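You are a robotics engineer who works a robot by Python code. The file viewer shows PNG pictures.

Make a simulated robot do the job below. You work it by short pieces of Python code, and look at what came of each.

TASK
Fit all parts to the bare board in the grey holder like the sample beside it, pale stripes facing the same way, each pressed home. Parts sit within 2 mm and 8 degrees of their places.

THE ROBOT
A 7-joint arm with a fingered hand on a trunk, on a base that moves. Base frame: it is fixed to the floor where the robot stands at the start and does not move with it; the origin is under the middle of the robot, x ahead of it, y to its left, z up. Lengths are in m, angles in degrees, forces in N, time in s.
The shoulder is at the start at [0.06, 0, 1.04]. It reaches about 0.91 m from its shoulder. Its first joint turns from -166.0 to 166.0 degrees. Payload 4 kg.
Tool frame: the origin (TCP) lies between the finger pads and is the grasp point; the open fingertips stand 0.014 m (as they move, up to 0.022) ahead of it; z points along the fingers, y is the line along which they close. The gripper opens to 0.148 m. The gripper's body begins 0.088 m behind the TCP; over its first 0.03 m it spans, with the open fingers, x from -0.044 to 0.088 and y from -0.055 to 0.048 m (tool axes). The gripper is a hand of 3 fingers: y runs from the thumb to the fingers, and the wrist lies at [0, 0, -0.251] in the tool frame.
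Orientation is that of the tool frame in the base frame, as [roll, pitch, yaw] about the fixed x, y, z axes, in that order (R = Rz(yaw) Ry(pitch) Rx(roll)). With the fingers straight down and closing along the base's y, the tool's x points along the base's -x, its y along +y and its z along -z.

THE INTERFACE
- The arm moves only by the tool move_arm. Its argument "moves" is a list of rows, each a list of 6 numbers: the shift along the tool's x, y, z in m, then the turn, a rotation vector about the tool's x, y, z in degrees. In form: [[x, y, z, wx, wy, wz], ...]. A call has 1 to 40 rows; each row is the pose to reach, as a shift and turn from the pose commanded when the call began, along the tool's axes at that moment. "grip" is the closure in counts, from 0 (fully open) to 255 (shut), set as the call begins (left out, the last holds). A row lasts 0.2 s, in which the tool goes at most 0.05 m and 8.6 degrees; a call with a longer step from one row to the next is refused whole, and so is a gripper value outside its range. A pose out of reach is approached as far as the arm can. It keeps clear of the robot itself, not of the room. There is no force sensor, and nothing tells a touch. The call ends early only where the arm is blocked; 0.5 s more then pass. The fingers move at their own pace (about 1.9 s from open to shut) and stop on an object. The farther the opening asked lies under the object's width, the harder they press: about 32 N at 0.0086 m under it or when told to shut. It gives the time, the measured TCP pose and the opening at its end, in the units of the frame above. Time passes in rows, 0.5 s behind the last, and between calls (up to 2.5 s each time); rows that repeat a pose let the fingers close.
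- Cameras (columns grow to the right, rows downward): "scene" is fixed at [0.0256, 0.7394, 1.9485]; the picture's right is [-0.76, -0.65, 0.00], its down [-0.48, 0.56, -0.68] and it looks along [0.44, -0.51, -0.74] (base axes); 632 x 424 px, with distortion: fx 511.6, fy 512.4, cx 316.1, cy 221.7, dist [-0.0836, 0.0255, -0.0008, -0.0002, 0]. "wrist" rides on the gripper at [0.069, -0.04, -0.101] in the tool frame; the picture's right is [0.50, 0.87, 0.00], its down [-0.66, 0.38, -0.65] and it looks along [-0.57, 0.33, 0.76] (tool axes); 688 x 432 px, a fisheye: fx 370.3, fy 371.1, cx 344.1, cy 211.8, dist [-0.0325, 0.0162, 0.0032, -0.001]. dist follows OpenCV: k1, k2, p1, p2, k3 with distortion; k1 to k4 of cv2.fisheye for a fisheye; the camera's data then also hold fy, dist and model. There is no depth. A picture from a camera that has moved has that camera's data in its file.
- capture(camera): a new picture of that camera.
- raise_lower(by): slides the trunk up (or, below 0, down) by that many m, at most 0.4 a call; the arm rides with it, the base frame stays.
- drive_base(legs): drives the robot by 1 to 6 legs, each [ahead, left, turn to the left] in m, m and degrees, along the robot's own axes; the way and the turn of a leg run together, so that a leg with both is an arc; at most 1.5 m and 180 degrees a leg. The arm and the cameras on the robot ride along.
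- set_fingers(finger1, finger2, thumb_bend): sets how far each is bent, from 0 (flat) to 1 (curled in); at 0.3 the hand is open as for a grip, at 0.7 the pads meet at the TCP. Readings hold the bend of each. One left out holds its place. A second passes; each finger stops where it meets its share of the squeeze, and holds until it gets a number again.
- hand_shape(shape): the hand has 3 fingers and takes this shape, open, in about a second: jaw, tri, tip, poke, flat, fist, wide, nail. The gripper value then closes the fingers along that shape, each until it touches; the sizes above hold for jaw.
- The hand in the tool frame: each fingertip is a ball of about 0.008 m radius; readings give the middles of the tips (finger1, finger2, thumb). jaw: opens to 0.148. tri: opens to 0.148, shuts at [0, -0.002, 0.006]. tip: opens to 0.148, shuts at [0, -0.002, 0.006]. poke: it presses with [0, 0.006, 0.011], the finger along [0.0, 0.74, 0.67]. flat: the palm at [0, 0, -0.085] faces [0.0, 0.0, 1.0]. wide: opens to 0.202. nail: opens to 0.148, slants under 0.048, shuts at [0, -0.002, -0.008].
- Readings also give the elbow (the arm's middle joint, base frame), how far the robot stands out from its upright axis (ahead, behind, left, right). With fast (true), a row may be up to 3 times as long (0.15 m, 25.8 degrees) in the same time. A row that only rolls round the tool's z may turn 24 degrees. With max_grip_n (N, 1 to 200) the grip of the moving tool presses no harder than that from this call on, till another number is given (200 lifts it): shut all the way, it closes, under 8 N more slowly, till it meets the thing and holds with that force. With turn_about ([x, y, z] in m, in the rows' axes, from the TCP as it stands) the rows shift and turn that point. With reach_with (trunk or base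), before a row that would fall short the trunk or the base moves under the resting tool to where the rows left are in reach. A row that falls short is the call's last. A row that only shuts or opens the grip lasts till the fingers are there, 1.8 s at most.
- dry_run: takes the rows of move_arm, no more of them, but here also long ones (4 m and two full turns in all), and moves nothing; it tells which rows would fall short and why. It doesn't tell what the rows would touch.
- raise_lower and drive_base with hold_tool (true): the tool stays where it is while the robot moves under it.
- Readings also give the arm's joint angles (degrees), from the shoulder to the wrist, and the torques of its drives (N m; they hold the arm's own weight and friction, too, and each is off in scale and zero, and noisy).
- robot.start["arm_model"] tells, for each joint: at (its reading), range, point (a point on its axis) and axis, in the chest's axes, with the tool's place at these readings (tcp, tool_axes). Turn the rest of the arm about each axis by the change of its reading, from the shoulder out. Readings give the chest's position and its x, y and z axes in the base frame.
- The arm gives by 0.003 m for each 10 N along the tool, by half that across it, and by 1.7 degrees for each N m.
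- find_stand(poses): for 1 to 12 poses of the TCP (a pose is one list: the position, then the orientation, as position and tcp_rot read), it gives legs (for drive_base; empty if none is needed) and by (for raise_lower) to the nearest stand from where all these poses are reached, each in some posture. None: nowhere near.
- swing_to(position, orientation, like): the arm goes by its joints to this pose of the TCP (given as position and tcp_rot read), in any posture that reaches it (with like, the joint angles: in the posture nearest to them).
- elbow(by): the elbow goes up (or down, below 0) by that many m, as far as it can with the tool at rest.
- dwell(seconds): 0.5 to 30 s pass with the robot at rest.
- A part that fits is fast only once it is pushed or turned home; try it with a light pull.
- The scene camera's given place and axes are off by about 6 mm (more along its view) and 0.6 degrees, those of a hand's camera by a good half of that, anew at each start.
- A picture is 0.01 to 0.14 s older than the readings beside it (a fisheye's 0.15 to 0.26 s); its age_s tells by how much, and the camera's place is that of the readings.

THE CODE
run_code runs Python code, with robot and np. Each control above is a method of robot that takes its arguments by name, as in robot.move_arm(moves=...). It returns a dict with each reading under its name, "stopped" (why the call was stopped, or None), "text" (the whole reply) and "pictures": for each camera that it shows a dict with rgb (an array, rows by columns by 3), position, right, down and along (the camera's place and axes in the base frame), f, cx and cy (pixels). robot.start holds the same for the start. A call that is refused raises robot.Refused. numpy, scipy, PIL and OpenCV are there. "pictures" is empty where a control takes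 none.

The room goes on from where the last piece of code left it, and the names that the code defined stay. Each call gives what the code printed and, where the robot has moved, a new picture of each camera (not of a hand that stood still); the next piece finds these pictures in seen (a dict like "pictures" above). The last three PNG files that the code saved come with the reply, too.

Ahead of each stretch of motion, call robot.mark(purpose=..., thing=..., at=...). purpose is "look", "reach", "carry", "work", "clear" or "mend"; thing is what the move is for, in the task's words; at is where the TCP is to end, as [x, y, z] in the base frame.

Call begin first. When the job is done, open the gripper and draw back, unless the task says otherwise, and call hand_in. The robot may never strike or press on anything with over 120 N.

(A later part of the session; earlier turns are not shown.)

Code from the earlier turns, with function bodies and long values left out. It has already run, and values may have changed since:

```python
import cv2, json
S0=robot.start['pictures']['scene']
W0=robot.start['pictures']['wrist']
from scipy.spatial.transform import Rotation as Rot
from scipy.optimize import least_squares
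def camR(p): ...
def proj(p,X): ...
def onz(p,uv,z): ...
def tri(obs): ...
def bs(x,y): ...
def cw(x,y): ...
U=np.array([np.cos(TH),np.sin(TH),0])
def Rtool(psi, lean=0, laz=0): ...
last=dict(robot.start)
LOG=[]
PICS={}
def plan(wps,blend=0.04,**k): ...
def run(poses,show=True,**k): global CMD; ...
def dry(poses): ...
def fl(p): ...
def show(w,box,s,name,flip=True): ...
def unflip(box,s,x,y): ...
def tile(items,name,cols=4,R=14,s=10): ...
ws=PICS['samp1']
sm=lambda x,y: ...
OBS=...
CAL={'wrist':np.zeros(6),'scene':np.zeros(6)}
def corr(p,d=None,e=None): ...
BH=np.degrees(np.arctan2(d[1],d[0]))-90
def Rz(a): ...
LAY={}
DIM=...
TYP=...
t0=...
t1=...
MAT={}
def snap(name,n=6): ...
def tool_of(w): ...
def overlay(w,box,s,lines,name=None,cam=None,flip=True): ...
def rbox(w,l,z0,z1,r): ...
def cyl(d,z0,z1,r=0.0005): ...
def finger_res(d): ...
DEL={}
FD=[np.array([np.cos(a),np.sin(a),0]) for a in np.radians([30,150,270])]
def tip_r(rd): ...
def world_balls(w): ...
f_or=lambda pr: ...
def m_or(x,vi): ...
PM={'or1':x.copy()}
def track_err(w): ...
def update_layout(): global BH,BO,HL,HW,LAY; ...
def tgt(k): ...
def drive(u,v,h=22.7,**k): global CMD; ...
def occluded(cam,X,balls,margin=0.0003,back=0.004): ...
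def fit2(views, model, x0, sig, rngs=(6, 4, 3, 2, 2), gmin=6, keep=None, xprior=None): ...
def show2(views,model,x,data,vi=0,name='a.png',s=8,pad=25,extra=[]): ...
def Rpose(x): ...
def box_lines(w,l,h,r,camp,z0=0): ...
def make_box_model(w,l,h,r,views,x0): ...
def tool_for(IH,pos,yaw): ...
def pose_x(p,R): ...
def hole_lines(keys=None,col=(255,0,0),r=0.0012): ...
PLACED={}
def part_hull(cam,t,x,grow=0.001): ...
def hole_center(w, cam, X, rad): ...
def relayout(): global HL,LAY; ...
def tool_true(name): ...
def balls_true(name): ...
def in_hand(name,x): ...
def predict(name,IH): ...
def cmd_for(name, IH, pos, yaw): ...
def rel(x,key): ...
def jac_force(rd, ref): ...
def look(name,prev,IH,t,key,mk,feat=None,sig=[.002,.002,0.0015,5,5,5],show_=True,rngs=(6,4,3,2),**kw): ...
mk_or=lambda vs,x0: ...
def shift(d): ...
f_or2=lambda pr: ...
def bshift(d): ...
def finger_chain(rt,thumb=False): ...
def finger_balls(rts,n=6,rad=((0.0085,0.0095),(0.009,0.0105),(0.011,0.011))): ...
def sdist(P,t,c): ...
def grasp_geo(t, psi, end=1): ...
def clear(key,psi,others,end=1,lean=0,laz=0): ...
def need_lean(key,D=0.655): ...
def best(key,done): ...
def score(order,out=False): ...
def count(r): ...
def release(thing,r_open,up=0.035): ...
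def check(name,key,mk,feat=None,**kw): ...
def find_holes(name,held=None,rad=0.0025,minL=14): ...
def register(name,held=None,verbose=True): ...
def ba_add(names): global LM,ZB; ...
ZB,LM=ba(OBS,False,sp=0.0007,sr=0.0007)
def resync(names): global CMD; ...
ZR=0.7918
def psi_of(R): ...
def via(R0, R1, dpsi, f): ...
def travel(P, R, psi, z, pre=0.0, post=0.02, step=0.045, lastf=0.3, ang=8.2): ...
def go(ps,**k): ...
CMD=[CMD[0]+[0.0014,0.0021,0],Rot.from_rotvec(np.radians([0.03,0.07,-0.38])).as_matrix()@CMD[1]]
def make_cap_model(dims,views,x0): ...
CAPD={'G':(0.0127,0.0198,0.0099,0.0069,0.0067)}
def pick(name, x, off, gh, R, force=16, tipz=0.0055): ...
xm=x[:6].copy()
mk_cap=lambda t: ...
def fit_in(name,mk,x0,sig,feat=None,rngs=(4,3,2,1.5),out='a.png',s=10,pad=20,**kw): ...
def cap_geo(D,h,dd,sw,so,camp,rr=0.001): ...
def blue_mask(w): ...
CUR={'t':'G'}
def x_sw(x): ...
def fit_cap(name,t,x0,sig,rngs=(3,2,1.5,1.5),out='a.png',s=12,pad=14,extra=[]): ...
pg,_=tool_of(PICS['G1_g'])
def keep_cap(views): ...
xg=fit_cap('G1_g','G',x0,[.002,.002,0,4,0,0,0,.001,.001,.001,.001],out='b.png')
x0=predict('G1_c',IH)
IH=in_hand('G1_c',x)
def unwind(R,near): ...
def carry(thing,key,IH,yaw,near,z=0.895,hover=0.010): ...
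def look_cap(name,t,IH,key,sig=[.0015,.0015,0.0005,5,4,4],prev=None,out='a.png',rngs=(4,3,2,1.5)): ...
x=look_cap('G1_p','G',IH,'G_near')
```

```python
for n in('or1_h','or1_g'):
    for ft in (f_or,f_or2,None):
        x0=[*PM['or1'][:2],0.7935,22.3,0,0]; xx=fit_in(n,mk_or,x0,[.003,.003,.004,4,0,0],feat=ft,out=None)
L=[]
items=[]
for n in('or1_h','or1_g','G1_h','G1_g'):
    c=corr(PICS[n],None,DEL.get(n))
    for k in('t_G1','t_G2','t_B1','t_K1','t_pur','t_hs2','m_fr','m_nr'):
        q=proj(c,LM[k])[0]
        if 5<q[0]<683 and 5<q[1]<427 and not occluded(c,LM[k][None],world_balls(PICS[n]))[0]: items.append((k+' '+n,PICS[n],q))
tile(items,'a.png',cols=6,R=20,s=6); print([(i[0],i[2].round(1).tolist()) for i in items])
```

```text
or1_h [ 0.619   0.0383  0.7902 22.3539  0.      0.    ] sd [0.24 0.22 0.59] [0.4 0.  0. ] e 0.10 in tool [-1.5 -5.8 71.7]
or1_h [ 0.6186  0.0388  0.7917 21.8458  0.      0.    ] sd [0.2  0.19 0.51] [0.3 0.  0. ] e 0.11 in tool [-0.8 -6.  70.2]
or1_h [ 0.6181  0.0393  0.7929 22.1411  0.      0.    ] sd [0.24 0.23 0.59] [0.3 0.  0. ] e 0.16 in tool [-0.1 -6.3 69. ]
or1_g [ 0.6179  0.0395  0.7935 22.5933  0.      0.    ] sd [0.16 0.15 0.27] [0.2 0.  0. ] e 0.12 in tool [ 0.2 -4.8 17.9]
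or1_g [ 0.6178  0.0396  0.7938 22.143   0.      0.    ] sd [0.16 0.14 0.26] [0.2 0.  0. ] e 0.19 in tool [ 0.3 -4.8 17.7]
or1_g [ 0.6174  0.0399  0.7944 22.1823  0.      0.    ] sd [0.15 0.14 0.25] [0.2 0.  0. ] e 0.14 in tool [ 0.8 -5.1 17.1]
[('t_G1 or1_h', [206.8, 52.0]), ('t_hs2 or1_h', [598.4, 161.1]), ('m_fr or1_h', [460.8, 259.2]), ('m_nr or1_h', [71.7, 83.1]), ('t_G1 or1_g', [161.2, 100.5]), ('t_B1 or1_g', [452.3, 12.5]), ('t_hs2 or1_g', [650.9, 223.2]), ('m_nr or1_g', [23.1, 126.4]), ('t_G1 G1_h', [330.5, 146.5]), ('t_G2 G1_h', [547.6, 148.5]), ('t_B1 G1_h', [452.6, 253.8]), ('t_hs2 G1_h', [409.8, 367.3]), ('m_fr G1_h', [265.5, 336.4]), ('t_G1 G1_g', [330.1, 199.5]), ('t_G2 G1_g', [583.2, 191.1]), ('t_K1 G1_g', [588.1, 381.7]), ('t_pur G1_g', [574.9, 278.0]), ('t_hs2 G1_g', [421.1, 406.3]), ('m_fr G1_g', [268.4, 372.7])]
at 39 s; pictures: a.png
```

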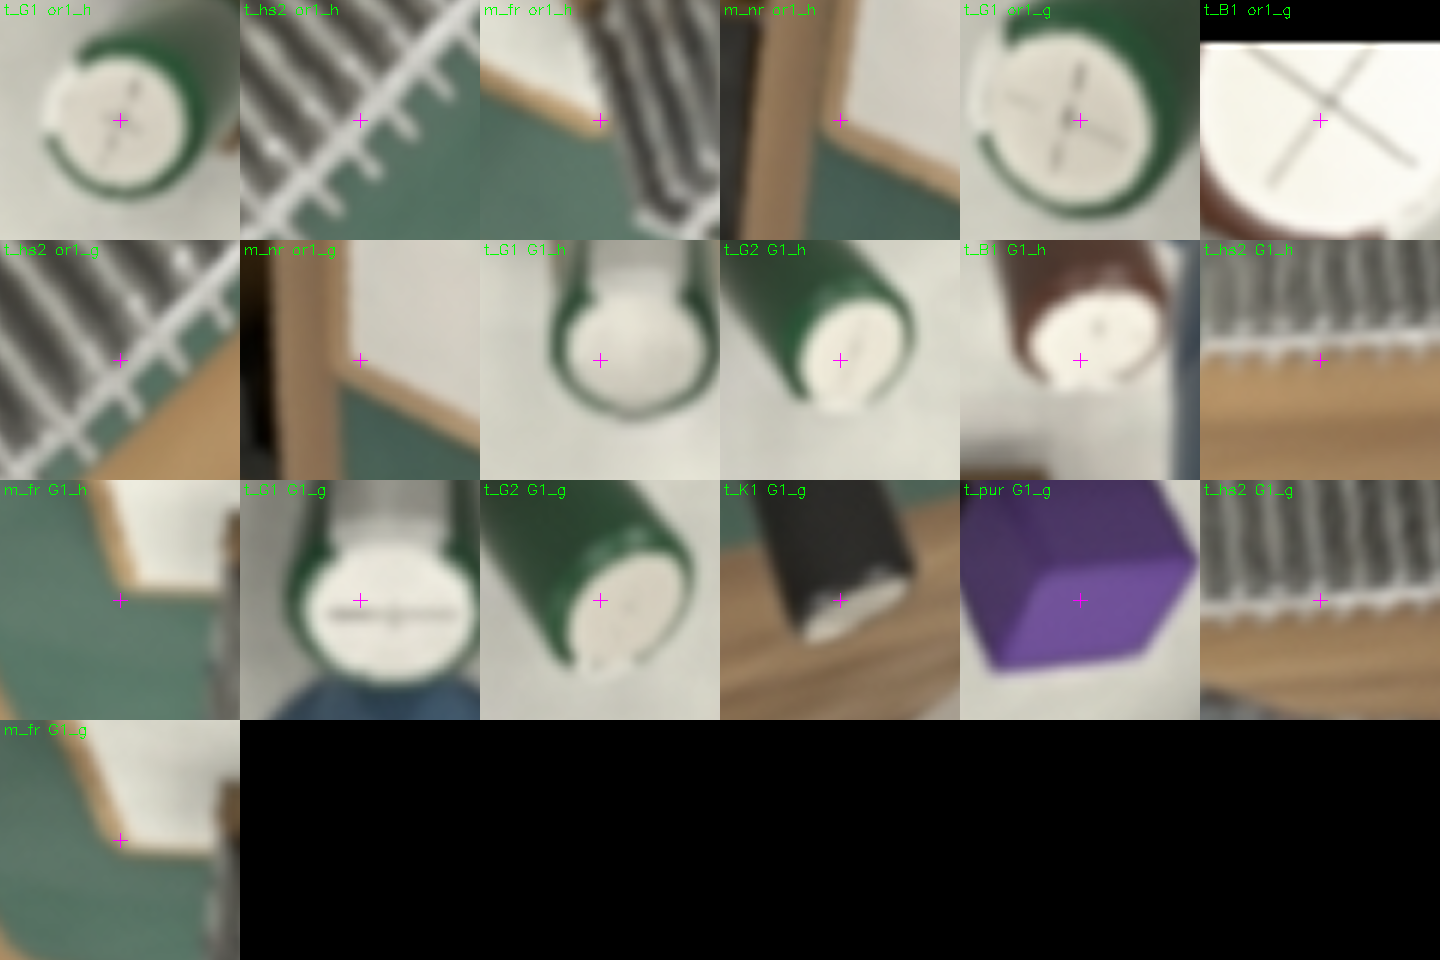

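```python
pr={i[0]:i[2] for i in items}
for s_,d in {'t_G1 or1_g':(-2,-.7),'t_B1 or1_g':(1.5,-3),'m_nr or1_g':(-1.8,.8),'t_G1 G1_h':(6,-1.8),'t_G2 G1_h':(2.2,-1.3),'t_B1 G1_h':(2.5,-4.7),'m_fr G1_h':(3,-2.5),'t_G1 G1_g':(5.5,2.2),'t_G2 G1_g':(4.7,1.3),'t_K1 G1_g':(2.8,1.8),'t_pur G1_g':(2.3,2.5),'m_fr G1_g':(1.3,.3)}.items():
    k,n=s_.split(); OBS[k][n]=pr[s_]+d
ba_add(['G1_p'])
STAND={'w0':0,'w1':1,'samp1':1,'bare1':1,'or1_h':1,'or1_g':1}
def stand_of(v): return STAND.get(v,2)
SCEN={0:np.zeros(3),1:np.array([0.2524,-0.3391,0]),2:np.array([0.327,-0.4384,0])}
def moved(p,s,c):
    q=dict(p); D=Rz(np.degrees(s[2])); q['position']=D@(p['position']-c)+c+[s[0],s[1],0]
    for k in('right','down','along'): q[k]=D@p[k]
    return q
def as_del(p,c):
    c0=corr(p); R0=camR(p); U_,_,Vt=np.linalg.svd(R0); R0=U_@Vt
    return np.r_[R0.T@(c['position']-p['position']),Rot.from_matrix(R0.T@camR(c)).as_rotvec()]-CAL['wrist']
def ba2(OBS,sp=0.0007,sr=0.0007,ss=0.002):
    keys=[k for k in OBS if len(OBS[k])>1]; vs=sorted({v for k in keys for v in OBS[k]}); wv=[v for v in vs if PICS[v]['model']=='fisheye']
    X0=np.array([LM[k] if k in LM else tri([(corr(PICS[v],None,DEL.get(v)),p) for v,p in OBS[k].items()])[0] for k in keys]); n1=13+6; n0=n1+6*len(wv)
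    idx={v:[i for i,k in enumerate(keys) if v in OBS[k]] for v in vs}; px={v:np.array([OBS[keys[i]][v] for i in idx[v]]) for v in vs}
    sg={v:np.array([0.25 if isinstance(keys[i],tuple) else 0.6 for i in idx[v]])[:,None] for v in vs}
    onb=[i for i,k in enumerate(keys) if isinstance(k,tuple) or k.startswith('b_')]; ci=[keys.index(k) for k in('b_nr','b_nl','b_fl','b_fr')]
    def cams(x):
        E=x[n1:n0].reshape(-1,6); S={0:x[13:16],1:x[16:19],2:np.zeros(3)}
        return {v:(corr(moved(PICS[v],S[stand_of(v)],SCEN[stand_of(v)]),x[:6],E[wv.index(v)]) if v in wv else corr(PICS[v],x[6:12])) for v in vs}
    def res(x):
        X=x[n0:].reshape(-1,3); E=x[n1:n0].reshape(-1,6); out=[x[:3]/0.003,x[3:6]/0.006,x[6:9]/0.006,x[9:12]/0.01,finger_res(x[:6]),(E/([sp]*3+[sr]*3)).ravel(),(X[onb,2]-x[12])/0.0002,x[13:19]/([ss,ss,0.004]*2)]
        C=cams(x)
        for v in vs: out.append(((proj(C[v],X[idx[v]])-px[v])/sg[v]).ravel())
        C=X[ci]; out.append((np.linalg.norm(C-np.roll(C,1,0),axis=1)-[.17,.25,.17,.25])/0.0008)
        for k,L in (('F',.02),('HS_a',.028),('YEL',.024),('CN1',.016),('CN2',.016),('IND',.018),('OR_far',.016)):
            if (k,0) in keys and (k,1) in keys: out.append([(np.linalg.norm(X[keys.index((k,0))]-X[keys.index((k,1))])-L)/0.0001])
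        return np.concatenate(out)
    s=least_squares(res,np.r_[CAL['wrist'],CAL['scene'],ZB,np.zeros(6+6*len(wv)),X0.ravel()],loss='soft_l1',x_scale=0.001,max_nfev=30)
    cov=np.linalg.inv(s.jac.T@s.jac); print('cal',s.x[:6]*1e3,s.x[12],'stands',s.x[13:19]*1e3,'\nsd',np.sqrt(np.diag(cov))[[0,1,2,3,4,5,12,13,14,15,16,17,18]]*1e3,'rms',np.sqrt(np.mean(s.fun**2)),'fing',finger_res(s.x[:6]))
    C=cams(s.x); CAL['wrist']=s.x[:6];CAL['scene']=s.x[6:12]; E=s.x[n1:n0].reshape(-1,6)
    for v,e in zip(wv,E): DEL[v]=as_del(PICS[v],C[v]); print(v,(e*1e3).round(2))
    X=s.x[n0:].reshape(-1,3)
    for i,k in enumerate(keys):
        if not isinstance(k,tuple) and k[0] in'tm': print(k,X[i],' '.join('%s(%.1f,%.1f)'%(v,*(proj(C[v],X[i])[0]-p)) for v,p in OBS[k].items()))
    return s.x[12],dict(zip(keys,X))
ZB,LM=ba2(OBS); relayout()
```

```text
cal [ 3.3776 -0.7929 -4.2468  6.2196  1.4007 -0.2401] 0.8080076922566746 stands [ 0.4998  0.1812  0.8392 -0.614   0.8237 -0.3945] 
sd [0.3583 0.693  1.1656 0.8705 1.3511 1.3348 1.2998 1.1021 1.2779 1.6594 0.6516 0.813  0.9869] rms 0.5119237039189635 fing [-0.6902  0.1844 -1.3343  0.5957]
G1_g [-0.26 -0.29  0.54  0.05 -0.06 -0.07]
G1_h [-0.79  1.42 -1.7  -0.23 -0.14 -0.03]
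G1_p [-0.33 -0.11  1.84  0.43  0.01  0.52]
bare1 [-0.51 -0.39  0.47  0.03 -0.32 -0.57]
or1_g [ 0.14 -0.02  0.75  0.01  0.03  0.13]
or1_h [-0.38 -0.3  -0.33 -0.06 -0.1  -0.14]
or1_p [ 0.27  0.46 -1.01 -0.05  0.11 -0.17]
or1_p2 [-1.16 -0.95 -0.64  0.37 -0.19  0.87]
or1_r [-0.02 -0.54  0.3   0.02  0.36 -0.53]
samp1 [ 0.78 -0.23  0.1   0.17  0.22  0.01]
w0 [-0.01  0.35 -0.29 -0.14 -0.19 -0.18]
w1 [-0.08  0.75 -0.33 -0.46  0.06  0.37]
m_fr [0.7708 0.0441 0.7862] w0(0.7,-0.8) w1(0.3,0.5) bare1(-0.7,-0.0) or1_h(-0.3,-0.1) G1_h(-0.6,0.4) G1_g(0.3,0.2)
m_nr [ 0.4995 -0.0665  0.787 ] w0(-0.2,0.1) w1(0.2,0.1) s0(0.0,0.1) or1_h(-0.1,0.4) or1_g(0.1,-0.3)
t_G1 [0.5541 0.0246 0.8138] w0(0.0,0.3) w1(-0.0,0.5) or1_h(-0.0,-0.5) or1_g(0.0,0.1) G1_h(-0.2,0.1) G1_g(-0.1,-0.2)
t_G2 [0.5113 0.1191 0.8138] w0(0.1,-0.1) w1(0.1,0.3) G1_h(0.1,-0.3) G1_g(-0.2,0.2)
t_or1 [0.6173 0.0402 0.8106] w0(-0.7,0.1) w1(-0.1,0.4) or1_h(-0.0,-0.2)
t_B1 [0.5869 0.1089 0.8174] w0(0.4,-0.5) w1(-0.3,-0.5) or1_g(-0.0,0.1) G1_h(0.3,0.3)
t_pur [0.5606 0.1698 0.8093] w0(-0.4,0.4) w1(-0.1,0.1) G1_g(0.1,-0.2)
t_con1 [0.6779 0.0634 0.803 ] w0(0.0,0.2) w1(0.0,-0.2)
t_hs1 [0.7449 0.0728 0.8223] w0(0.1,0.4) w1(0.0,-0.3)
t_hs2 [0.7093 0.1525 0.8242] w0(-0.0,-0.1) w1(0.0,-0.9) or1_h(0.2,0.1)
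t_blue [0.6782 0.2278 0.8087] w0(0.6,-0.0) w1(0.2,0.6) or1_h(-0.3,0.1)
t_K1 [0.649  0.2927 0.8293] w0(-0.1,0.0) w1(0.7,0.4) G1_g(-0.3,-0.1)
31.28504972433319 [ 0.9875 -0.2455  0.808 ] [np.float64(20.01), np.float64(28.07), np.float64(27.65), np.float64(24.07), np.float64(16.04), np.float64(16.02), np.float64(15.96), np.float64(15.85)]
at 39 s; pictures: none, as the robot has not moved
```

```python
ZR=0.7933
x0=[*LM['t_G1'][:2],ZR,21,0,0,0.0125,0.0205,0.0103,0.0069,0.0068]
xg=fit_cap('G1_g','G',x0,[.002,.002,0,4,0,0,0,.001,.001,.001,.001],out=None); CAPD['G']=tuple(xg[6:])
IH=in_hand('G1_g',xg); x0=predict('G1_c',IH); x0[:3]+=Rz(22)@[0.0005,-0.001,0]
x=fit_cap('G1_c','G',x0,[.002,.002,0.0005,4,4,4],out=None); IH=in_hand('G1_c',x)
register('G1_p',('G',predict('G1_p',IH)))
x=fit_cap('G1_p','G',predict('G1_p',IH),[.0015,.0015,0.0005,5,4,4],out=None); print(rel(x,'G_near'))
def pin_lines(x,pitch,L,axis=0):
    R=Rpose(x); return [(np.array([e*pitch/2*np.eye(3)[axis]+[0,0,z] for z in(0,-L)])@R.T+x[:3],(255,255,0)) for e in(-1,1)]
w=PICS['G1_p']; overlay(w,(310,135,355,180),24,pin_lines(x,0.006,0.005)+hole_lines(['G_near']),'a.png',corr(w,None,DEL['G1_p']));
overlay(PICS['G1_c'],(310,135,355,180),24,[],'b.png');
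```

```text
G1_g [ 0.5546  0.0246  0.7933 20.9531  0.      0.      0.0125  0.0202  0.0102  0.0068  0.0069] sd [0.09 0.05 0.  ] [0.6 0.  0. ] e 0.16 in tool [-0.5  0.  19.9] top [-0.6  0.  -0.1]
G1_c [ 0.5555  0.0234  0.7954 21.5852  0.5364 -0.3965] sd [0.36 0.35 0.45] [1.1 1.  0.5] e 0.13 in tool [-1.8 -1.2 18.4] top [-1.7 -1.4 -1.6]
G1_p holes 15 med px 0.07 max 0.25 del [-0.34 -0.11  1.85  0.49  0.06  0.59]
G1_p [ 0.9571 -0.3041  0.8194 31.4013  0.5555  0.5418] sd [0.37 0.34 0.48] [1.3 1.  0.7] e 0.19 in tool [-2.2 -0.8 19. ] top [-2.2 -1.2 -1. ]
off mm [ 0.04 -0.52 11.39] yaw 0.1 tilt [0.8 0.2]
at 39 s; pictures: a.png, b.png
```

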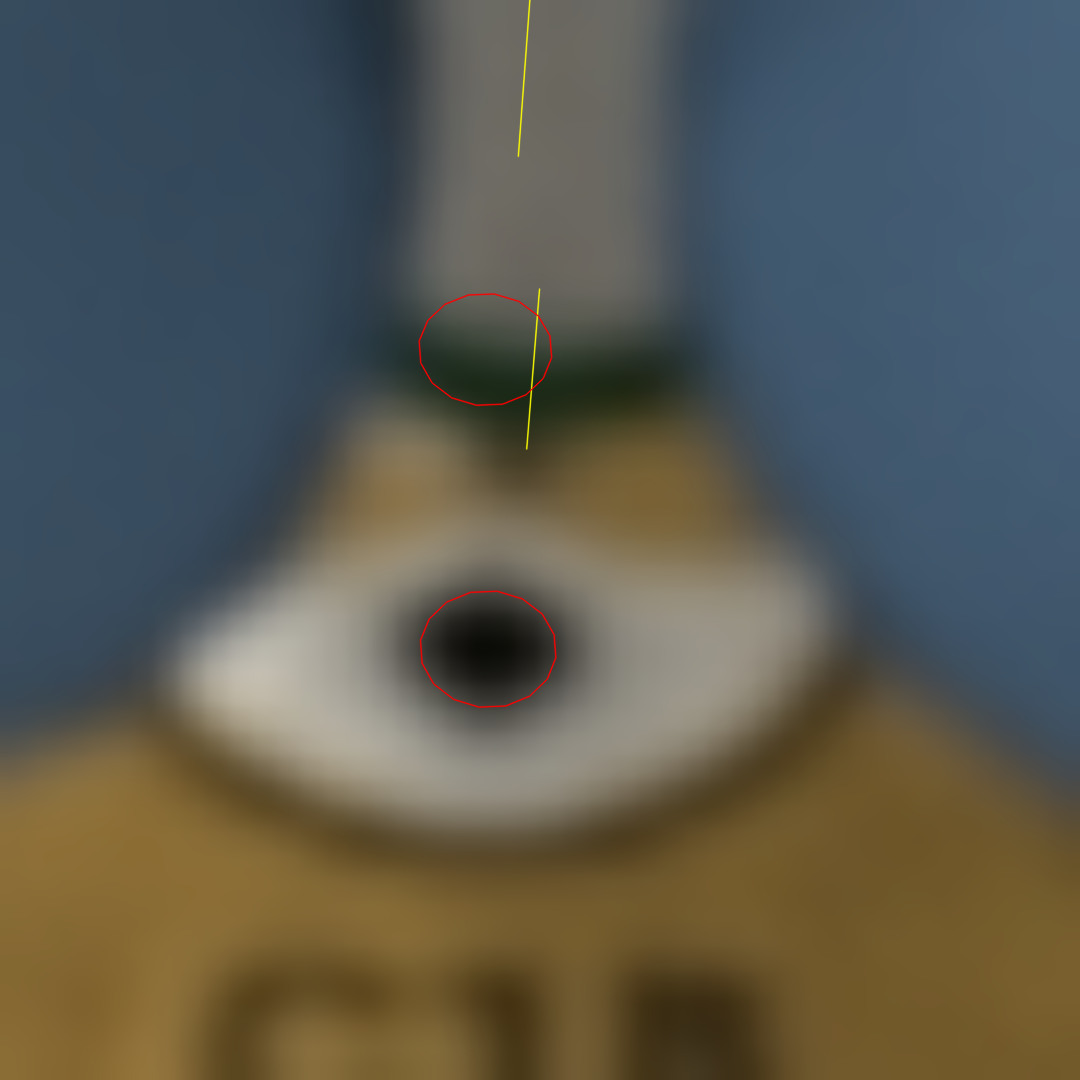

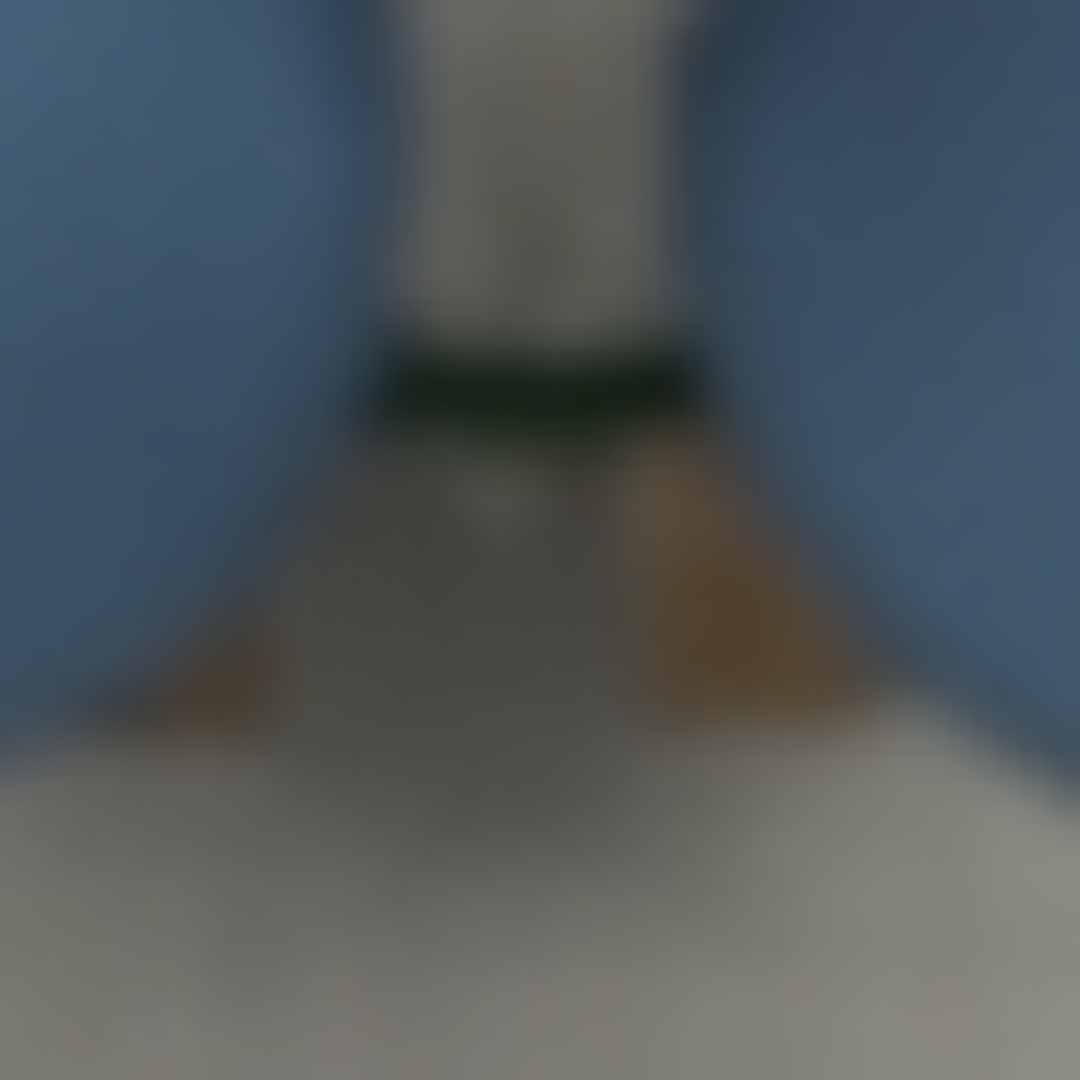

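```python
IH=in_hand('G1_p',x); ref=dict(last); neutral=tool_true('G1_p')[0]-CMD[0]
def lower(name,IH,key,yaw,zs,dxy=(0,0),**k):
    P,R=cmd_for(name,IH,tgt(key)+Rz(BH)@[dxy[0],dxy[1],0],yaw)
    return run([(P+[0,0,z*1e-3],R) for z in zs],**k),P,R
r,Pseat,Rseat=lower('G1_p',IH,'G_near',BH,[9,6.5,4.5,3,2],(0.0003,-0.0001))
x=look_cap('G1_p2','G',IH,'G_near'); print('defl',((tool_true('G1_p2')[0]-CMD[0]-neutral)*1e3).round(2),jac_force(r,ref))
```

```text
t 40.3 pos [0.9547, -0.3025, 0.8307] rot [-178.6, 0.2, -179.1] gap 0.0125 stopped None 
  q [-3.8, 54.8, -27.1, 69.4, 23.5, 61.1, -92.7] base [0.3292, -0.4364, 22.5] chest [0.3271, -0.4386, 1.0402]
G1_p2 cam in cmd frame [ 0.0686 -0.0391 -0.1038]
G1_p2 holes 14 med px 0.13 max 0.29 del [-0.39 -0.43  1.2  -0.62 -0.95 -0.16]
pred off mm [0.66 0.1  3.76] yaw 0.2 tilt [-0.3 -0.1]  tool-cmd mm [0.43 1.   1.8 ]
G1_p2 [ 0.9576 -0.3031  0.8118 30.2827 -2.3528 -0.5506] sd [0.28 0.37 0.34] [1.1 1.  0.6] e 0.09 in tool [-2.5 -0.7 18.9] top [-2.4 -0.4 -1.1]
fit  off mm [0.93 0.08 3.81] yaw -1.0 tilt [-2.3  0.8]
tips [ 9.7 10.6 11.9] [0.0048, 0.0054, 0.0046] tq [-1.15, -17.72, -1.75, -4.5, 0.15, 0.19, 0.02]
defl [0.12 0.42 1.74] [-2.2446  1.3947 -1.0339]
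at 40 s; pictures: scene, wrist, a.png
```

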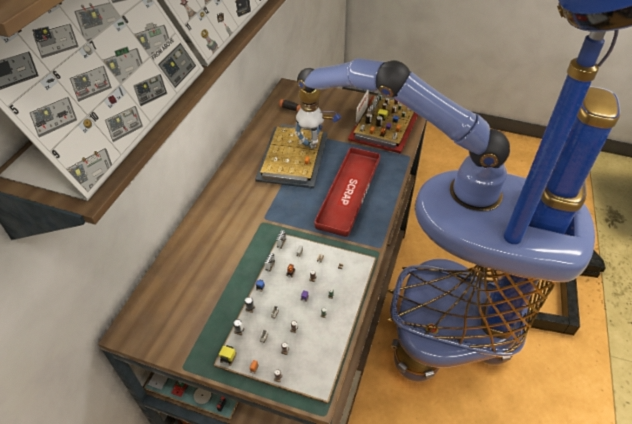

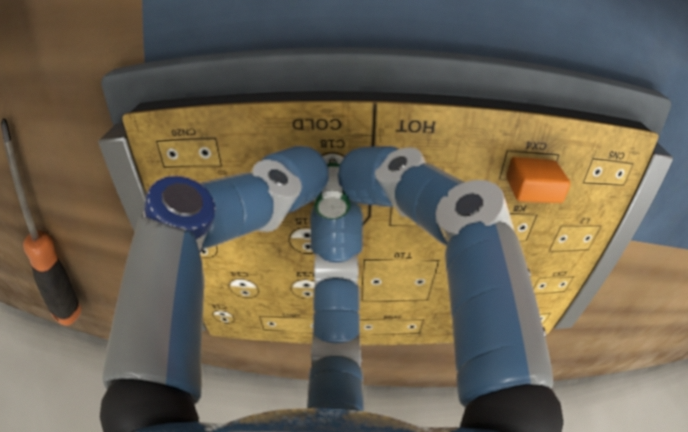

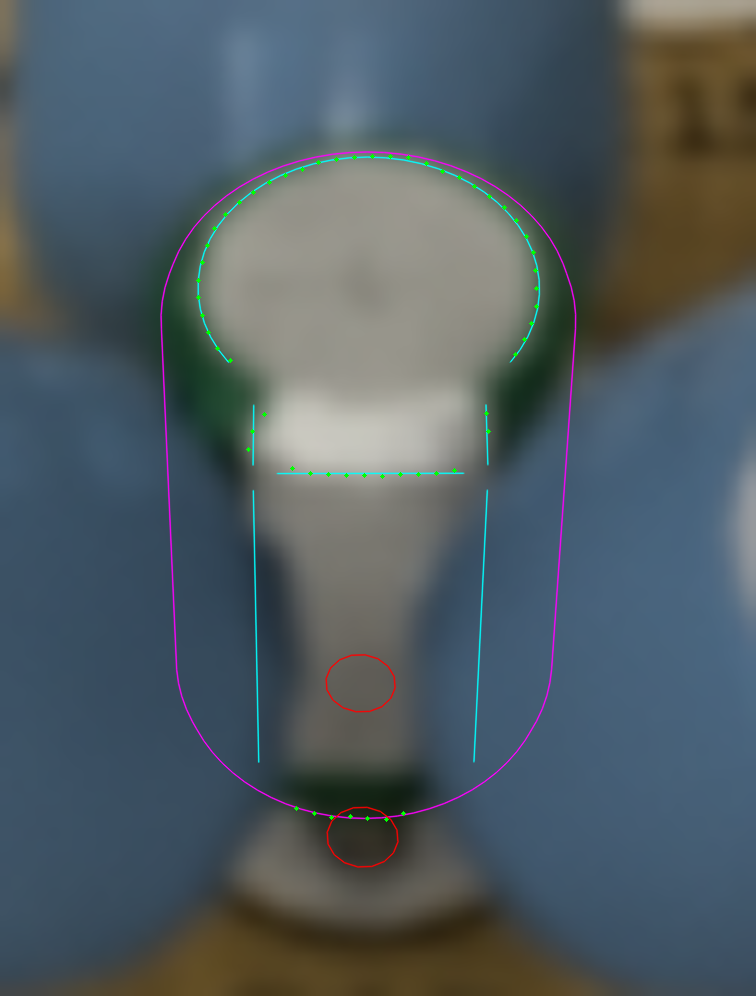

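```python
IH=in_hand('G1_p2',x)
robot.mark(purpose='work',thing='green capacitor',at=fl(Pseat+neutral))
r=run([(Pseat+[0,0,z*1e-3],Rseat) for z in(0,-2,-3.8,-5)])
x=look_cap('G1_p3','G',IH,'G_near',sig=[.0015,.0015,0.001,5,4,4]); print('defl',((tool_true('G1_p3')[0]-CMD[0]-neutral)*1e3).round(2),jac_force(r,ref))
```

```text
t 41.2 pos [0.9557, -0.3027, 0.8254] rot [-178.7, 0.5, -179.1] gap 0.0129 stopped None 
  q [-3.7, 55.3, -26.9, 69.4, 23.6, 60.5, -92.7] base [0.3292, -0.4364, 22.5] chest [0.3268, -0.4386, 1.0402]
G1_p3 cam in cmd frame [ 0.0685 -0.0392 -0.1045]
G1_p3 holes 14 med px 0.10 max 0.28 del [ 0.01  1.    0.08 -1.19 -0.28 -0.59]
pred off mm [ 1.35  0.07 -0.71] yaw -1.1 tilt [-2.4  0.7]  tool-cmd mm [0.77 1.23 4.28]
G1_p3 [ 0.9581 -0.3027  0.8073 30.0963 -2.789  -0.2273] sd [0.32 0.35 0.45] [1.3 0.9 0.6] e 0.11 in tool [-2.7 -0.5 18.9] top [-2.7 -0.1 -1.1]
fit  off mm [ 1.59  0.11 -0.67] yaw -1.2 tilt [-2.5  1.3]
tips [ 9.7 10.6 11.9] [0.0048, 0.0054, 0.0046] tq [-1.0, -15.22, -1.15, -3.22, 0.23, 0.32, -0.01]
defl [0.46 0.65 4.22] [-2.5354  1.2599 -5.343 ]
at 41 s; pictures: scene, wrist, a.png
```

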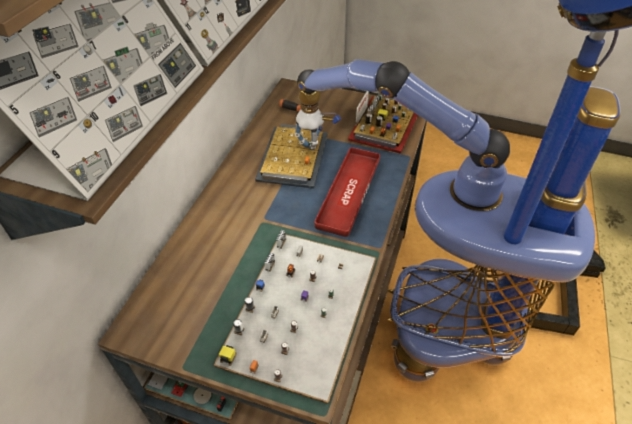

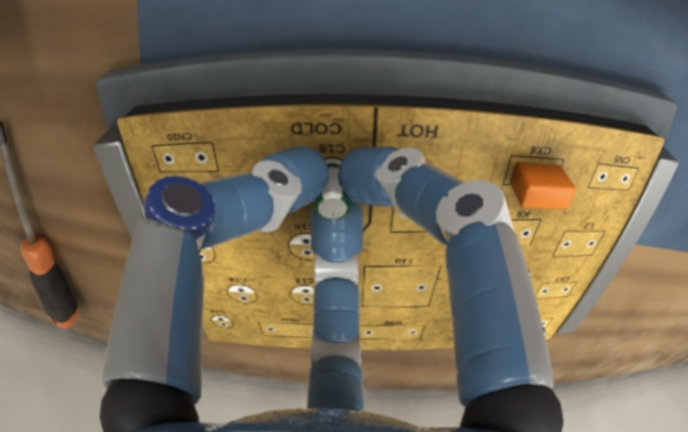

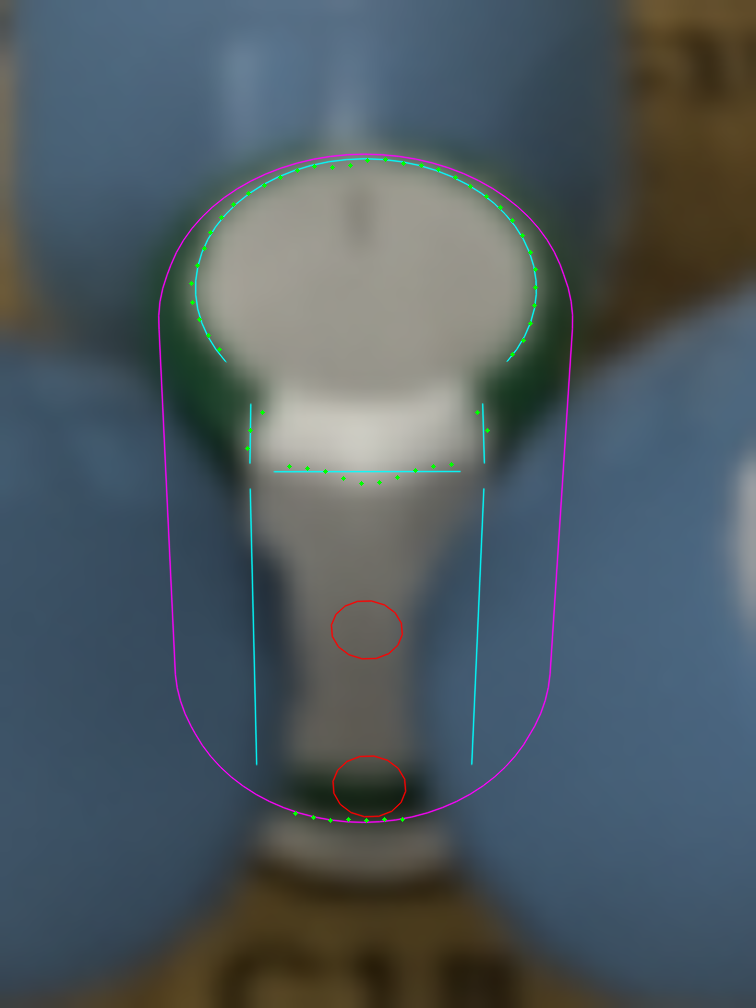

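```python
def pull(name,newname,extra=0.0022):
    zs=tool_true(name)[0].copy(); d=zs-CMD[0]-neutral; d=np.r_[0.5*d[:2],d[2]+extra]
    r=run([bshift(d*0.55),bshift(d)],show=False); w=snap(newname); DEL[newname]=as_del(w,corr(PICS[name],None,DEL[name]))*0.7
    return zs
zs=pull('G1_p3','G1_p4'); IH=in_hand('G1_p3',x)
register('G1_p4',('G',x)); print('rose mm',((tool_true('G1_p4')[0]-zs)*1e3).round(2),'defl',((tool_true('G1_p4')[0]-CMD[0]-neutral)*1e3).round(2),jac_force(last,ref))
x=fit_cap('G1_p4','G',predict('G1_p4',IH),[.0015,.0015,0.001,5,4,4],out=None); print(rel(x,'G_near'))
```

```text
G1_p4 cam in cmd frame [ 0.0682 -0.0399 -0.1   ]
G1_p4 holes 14 med px 0.14 max 0.28 del [ 1.   -0.77  1.93 -1.19 -0.24 -0.9 ]
rose mm [-0.24  0.16 -0.76] defl [-0.02  0.48 -2.96] [-0.4177  1.005   5.3081]
G1_p4 [ 0.9585 -0.303   0.8058 30.2439 -3.4496 -1.6312] sd [0.32 0.39 0.47] [1.1 1.  0.6] e 0.11 in tool [-3.3 -0.9 19.6] top [-2.9 -0.2 -0.3]
off mm [ 1.82 -0.29 -2.2 ] yaw -1.0 tilt [-3.8  0.4]
at 42 s; pictures: scene, wrist
```

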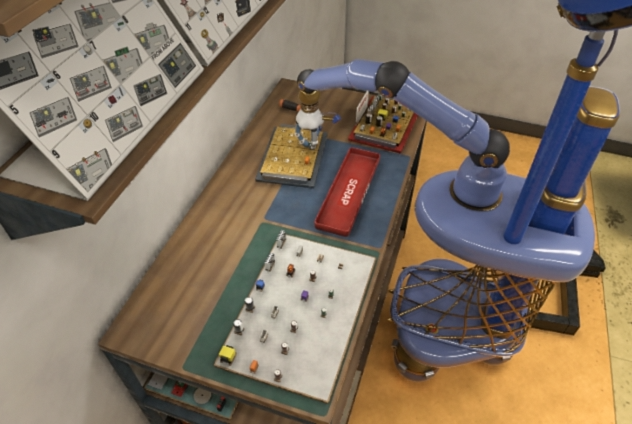

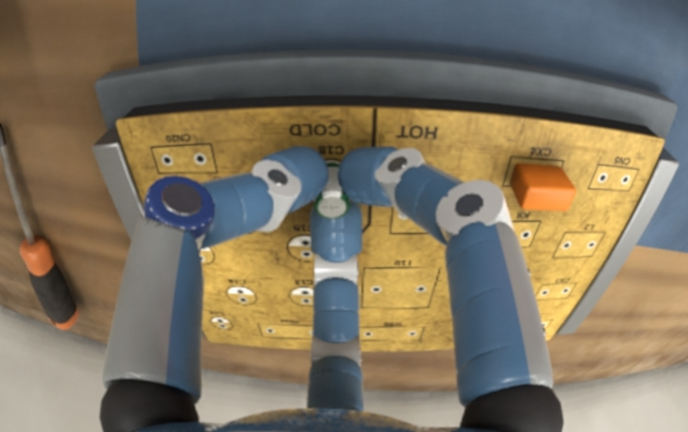

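```python
r=release('green capacitor',0.021,up=0.03)
PLACED['G_near']=('G',np.r_[tgt('G_near'),BH,0,0])
w=snap('G1_r'); register('G1_r')
x=fit_cap('G1_r','G',np.r_[tgt('G_near'),BH,0,0],[.002,.002,0.0001,5,4,4],extra=hole_lines(['G_near'])); print(rel(x,'G_near'))
x2=fit_cap('G1_r','G',np.r_[tgt('G_near'),BH,0,0],[.002,.002,0.003,5,4,4],out=None); print(rel(x2,'G_near'))
# the sample's own green capacitor, fitted the same way
cs=corr(ws,None,DEL['samp1']); sc=onz(cs,[sm(293,910)+[1,0],sm(415,346),sm(1265,364),sm(1390,918)],ZB); SO=sc.mean(0); d=(sc[0]-sc[3])+(sc[1]-sc[2]); SH=np.degrees(np.arctan2(d[1],d[0]))-90
ws['read']=LOG[1]
for k in('G_near','G_mid'):
    c=SO+Rz(SH)@np.r_[LAY[k],0]; xs=fit_cap('samp1','G',[*c,SH,0,0,*CAPD['G']],[.001,.001,0,5,0,0,0,.002,.001,.001,.001],out='b.png',rngs=(2,1.5,1.5),s=20,pad=8); print((Rz(SH).T@(xs[:3]-c)*1e3).round(2))
```

```text
t 43.9 pos [0.9544, -0.3029, 0.8599] rot [-178.7, 0.2, -179.1] gap 0.0268 stopped None 
  q [-3.8, 52.4, -27.2, 68.6, 22.2, 64.1, -92.0] base [0.3292, -0.4364, 22.5] chest [0.3272, -0.4385, 1.0401]
G1_r cam in cmd frame [ 0.0687 -0.0397 -0.1009]
G1_r holes 15 med px 0.14 max 0.35 del [ 0.92 -1.89  2.91 -0.46 -0.18  0.36]
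G1_r [ 0.9572 -0.3034  0.808  30.3324 -1.5595 -0.2803] sd [0.11 0.12 0.11] [0.7 0.4 0.4] e 0.16 in tool [-2.3 -1.1 47.1] top [-2.3 -1.1 27.1]
off mm [ 0.4   0.03 -0.03] yaw -1.0 tilt [-1.5  0.6]
G1_r [ 0.9579 -0.3031  0.8064 30.2085 -1.8048  0.1774] sd [0.34 0.19 0.69] [0.7 0.4 0.4] e 0.09 in tool [-3.1 -0.8 48.7] top [-3.2 -0.6 28.7]
off mm [ 1.2  -0.06 -1.62] yaw -1.1 tilt [-1.5  1.1]
samp1 [ 0.8104 -0.6622  0.808  14.4261  0.      0.      0.0125  0.0167  0.01    0.0068  0.007 ] sd [0.34 0.14 0.  ] [1.7 0.  0. ] e 0.15 in tool [-50.7 -33.1 166.5] top [-50.6 -33.2 146.5]
[ 1.25 -0.48  0.  ]
samp1 [ 0.8479 -0.693   0.808  11.1338  0.      0.      0.0125  0.0181  0.01    0.0065  0.007 ] sd [0.31 0.16 0.  ] [2.1 0.  0. ] e 0.12 in tool [-92.8 -57.2 166.5] top [-92.8 -57.2 146.5]
[ 1.   -0.63  0.  ]
at 44 s; pictures: scene, wrist, a.png, b.png
```

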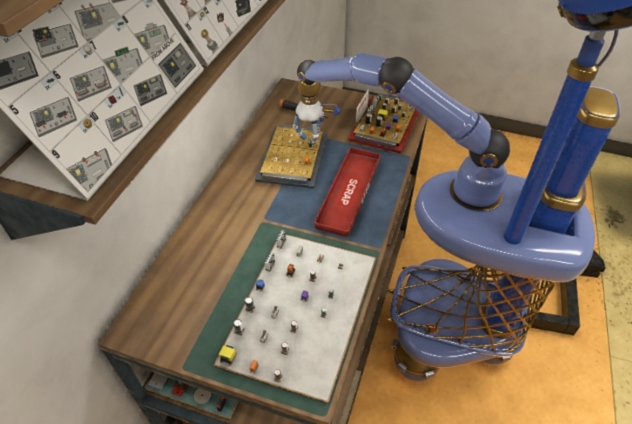

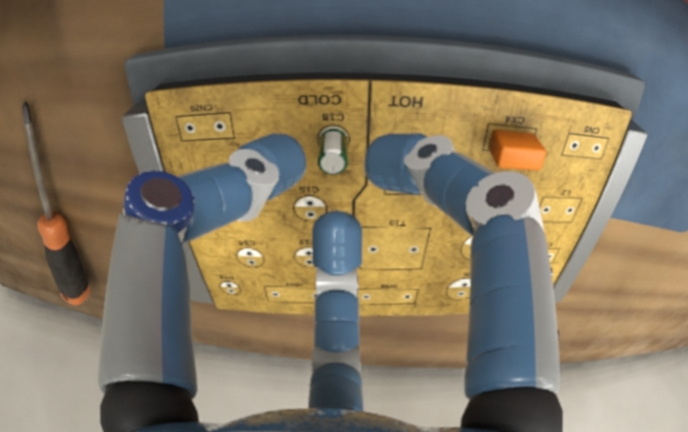

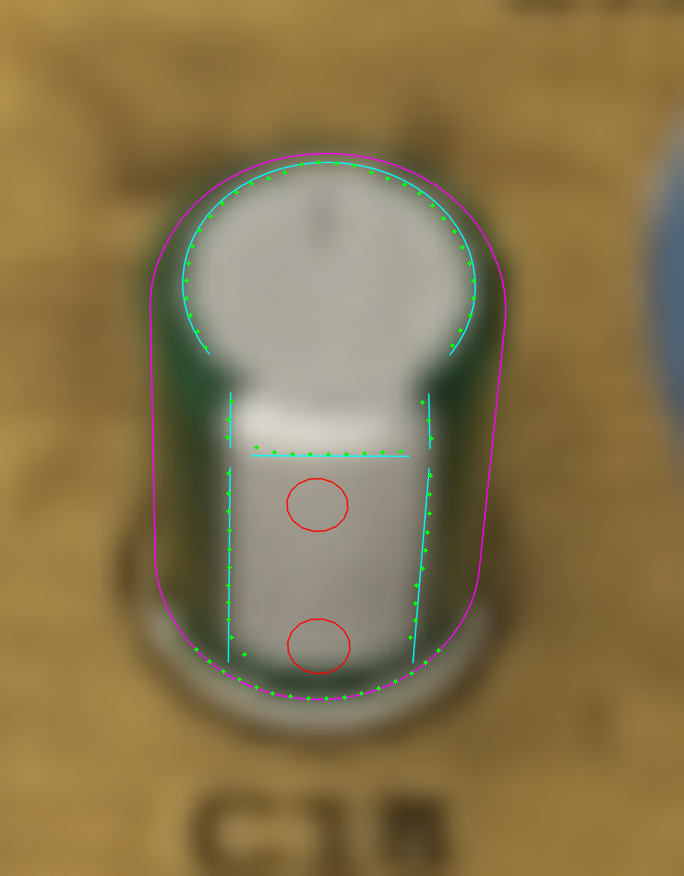

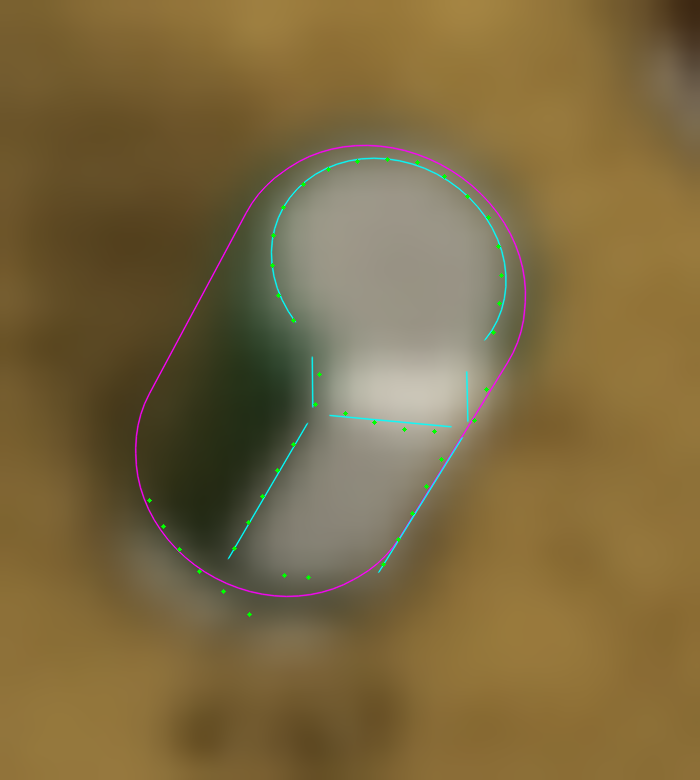

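```python
ZR=0.794; CAPD['G']=tuple(np.array(CAPD['G'])*0.988)
cW0=corr(W0,None,DEL['w0']); cS=corr(S0)
for k in t0: MAT[k]=onz(cW0,cw(*t0[k]),ZR-0.0008+DIM[TYP[k]][3])[0]
for k in t1: MAT[k]=LM['t_'+k].copy()
MAT['B4']=onz(cS,bs(437,812),ZR+0.025)[0]
def R_place(key,psib,lean=None):
    ln,az=need_lean(key); return Rtool(BH+psib,ln if lean is None else lean,az)
def R_pick(key,psib,hmat,lean=None): return Rz(hmat-BH)@R_place(key,psib,lean)
def reach(thing,part,R,psi,r_open,gh,off=(0,0),z=0.875,hover=0.036):
    P=np.r_[MAT[part][:2]+off,ZR+gh]-R[:,2]*0.0055; Ph=P+[0,0,hover]
    ps=travel(Ph,R,psi,max(z,Ph[2]+0.008)); dry(ps); robot.mark(purpose='reach',thing=thing,at=fl(P))
    r=go(ps,grip=count(r_open)); return snap(part+'_h')
def box_off(t,R,end=1):
    k,w_,l,h=DIM[t]; e=(R@FD[end])[:2]; e/=np.linalg.norm(e)
    if abs(e@U[:2])>0.7: w_,l=l,w_
    r=(w_/2+0.005)/0.866; return e*(l/2-(r-0.005))
R=R_pick('F',-120,22.3,4); off=box_off('F',R); print(off)
w=reach('grey resistor block','con1',R,-97.7,0.022,0.0105,off)
show(w,(270,50,410,190),8,'a.png')
```

```text
[ 0.0024 -0.006 ]
15 every row is in reach
fingertips at the last pose, as now bent (base frame): [[0.693, 0.073, 0.842], [0.687, 0.038, 0.84], [0.659, 0.06, 0.839]]
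t 47.3 pos [0.6793, 0.0561, 0.845] rot [176.3, -1.4, 82.7] gap 0.0278 stopped None 
  q [-65.2, 54.3, -48.4, 81.4, 41.3, 59.8, 40.2] base [0.3292, -0.4364, 22.5] chest [0.327, -0.4384, 1.04]
con1_h cam in cmd frame [ 0.0676 -0.0413 -0.1007]
at 47 s; pictures: scene, wrist, a.png
```

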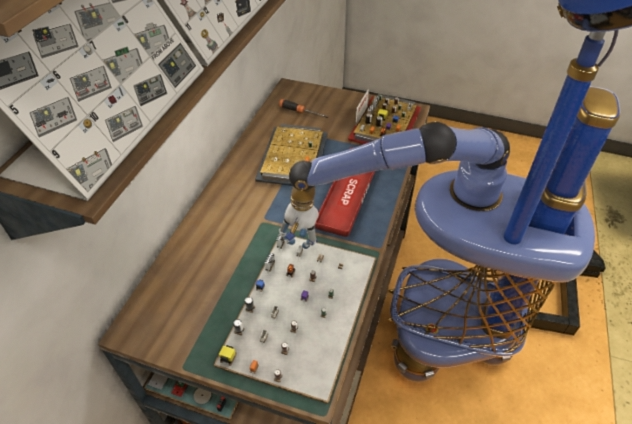

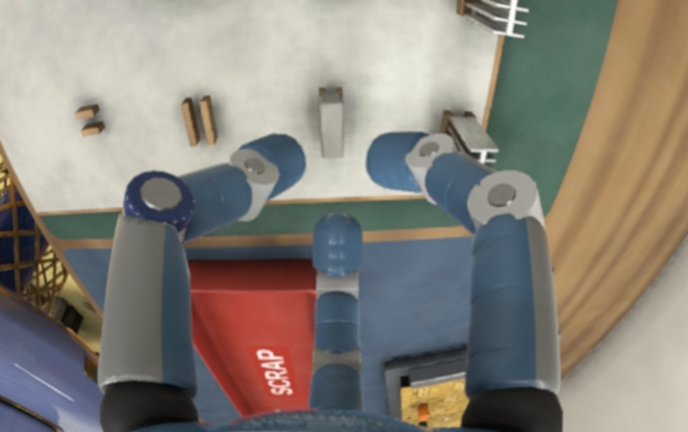

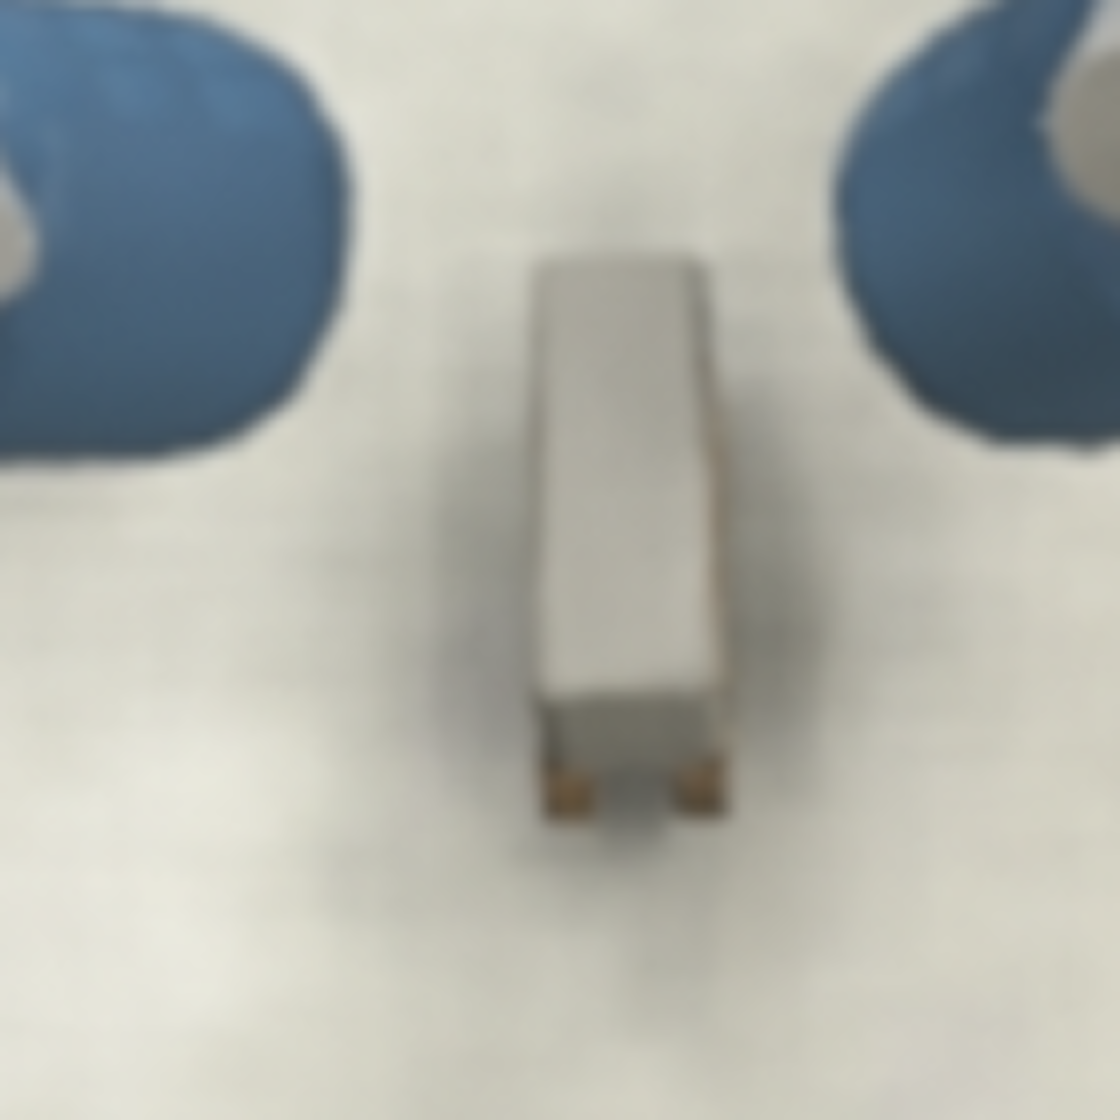

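```python
BOXD={'OR':(0.0117,0.024,0.0183,0.002)}
def make_box(dims,views,x0):
    R0=Rpose(x0); cps=[R0.T@(v[1]['position']-np.array(x0[:3])) for v in views]; d0=tuple(x0[6:10]) if len(x0)>6 else dims
    sides=[[(ax,s) for ax in(0,1) for s in(-1,1) if s*c[ax]>d0[ax]/2+0.012] for c in cps]; pts0=rbox(d0[0],d0[1],0,d0[2],d0[3])
    def m(x,vi):
        w_,l,h,r=(x[6:10] if len(x)>6 else dims); R=Rpose(x); pts=rbox(w_,l,0,h,r) if len(x)>6 else pts0
        k=r*0.293;a,b=w_/2-k,l/2-k;mm=r+0.0007
        L=[np.array([[s*a,-l/2+mm,h-k],[s*a,l/2-mm,h-k]]) if ax==0 else np.array([[-w_/2+mm,s*b,h-k],[w_/2-mm,s*b,h-k]]) for ax,s in sides[vi]]
        return [pts@R.T+x[:3]],[q@R.T+x[:3] for q in L]
    return m
mk_box=lambda t:(lambda vs,x0:make_box(BOXD.get(t),vs,x0))
def top_at(name,box,s,px,py,h): return onz(corr(PICS[name],None,DEL.get(name)),unflip(box,s,px,py),ZR+h)[0]
c=top_at('con1_h',(270,50,410,190),8,626,468,0.010)
x=fit_in('con1_h',mk_box('F'),[c[0],c[1],ZR,22.3,0,0,0.010,0.026,0.010,0.0006],[.002,.002,0,3,0,0,.001,.002,.002,0],rngs=(3,2,1.5,1.5),s=14,pad=10,gmin=4)
```

```text
con1_h [ 0.6774  0.0614  0.794  20.7431  0.      0.      0.009   0.028   0.0107  0.0006] sd [0.13 0.27 0.  ] [0.4 0.  0. ] e 0.18 in tool [ 3.3 -6.  51.9]
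at 47 s; pictures: a.png
```

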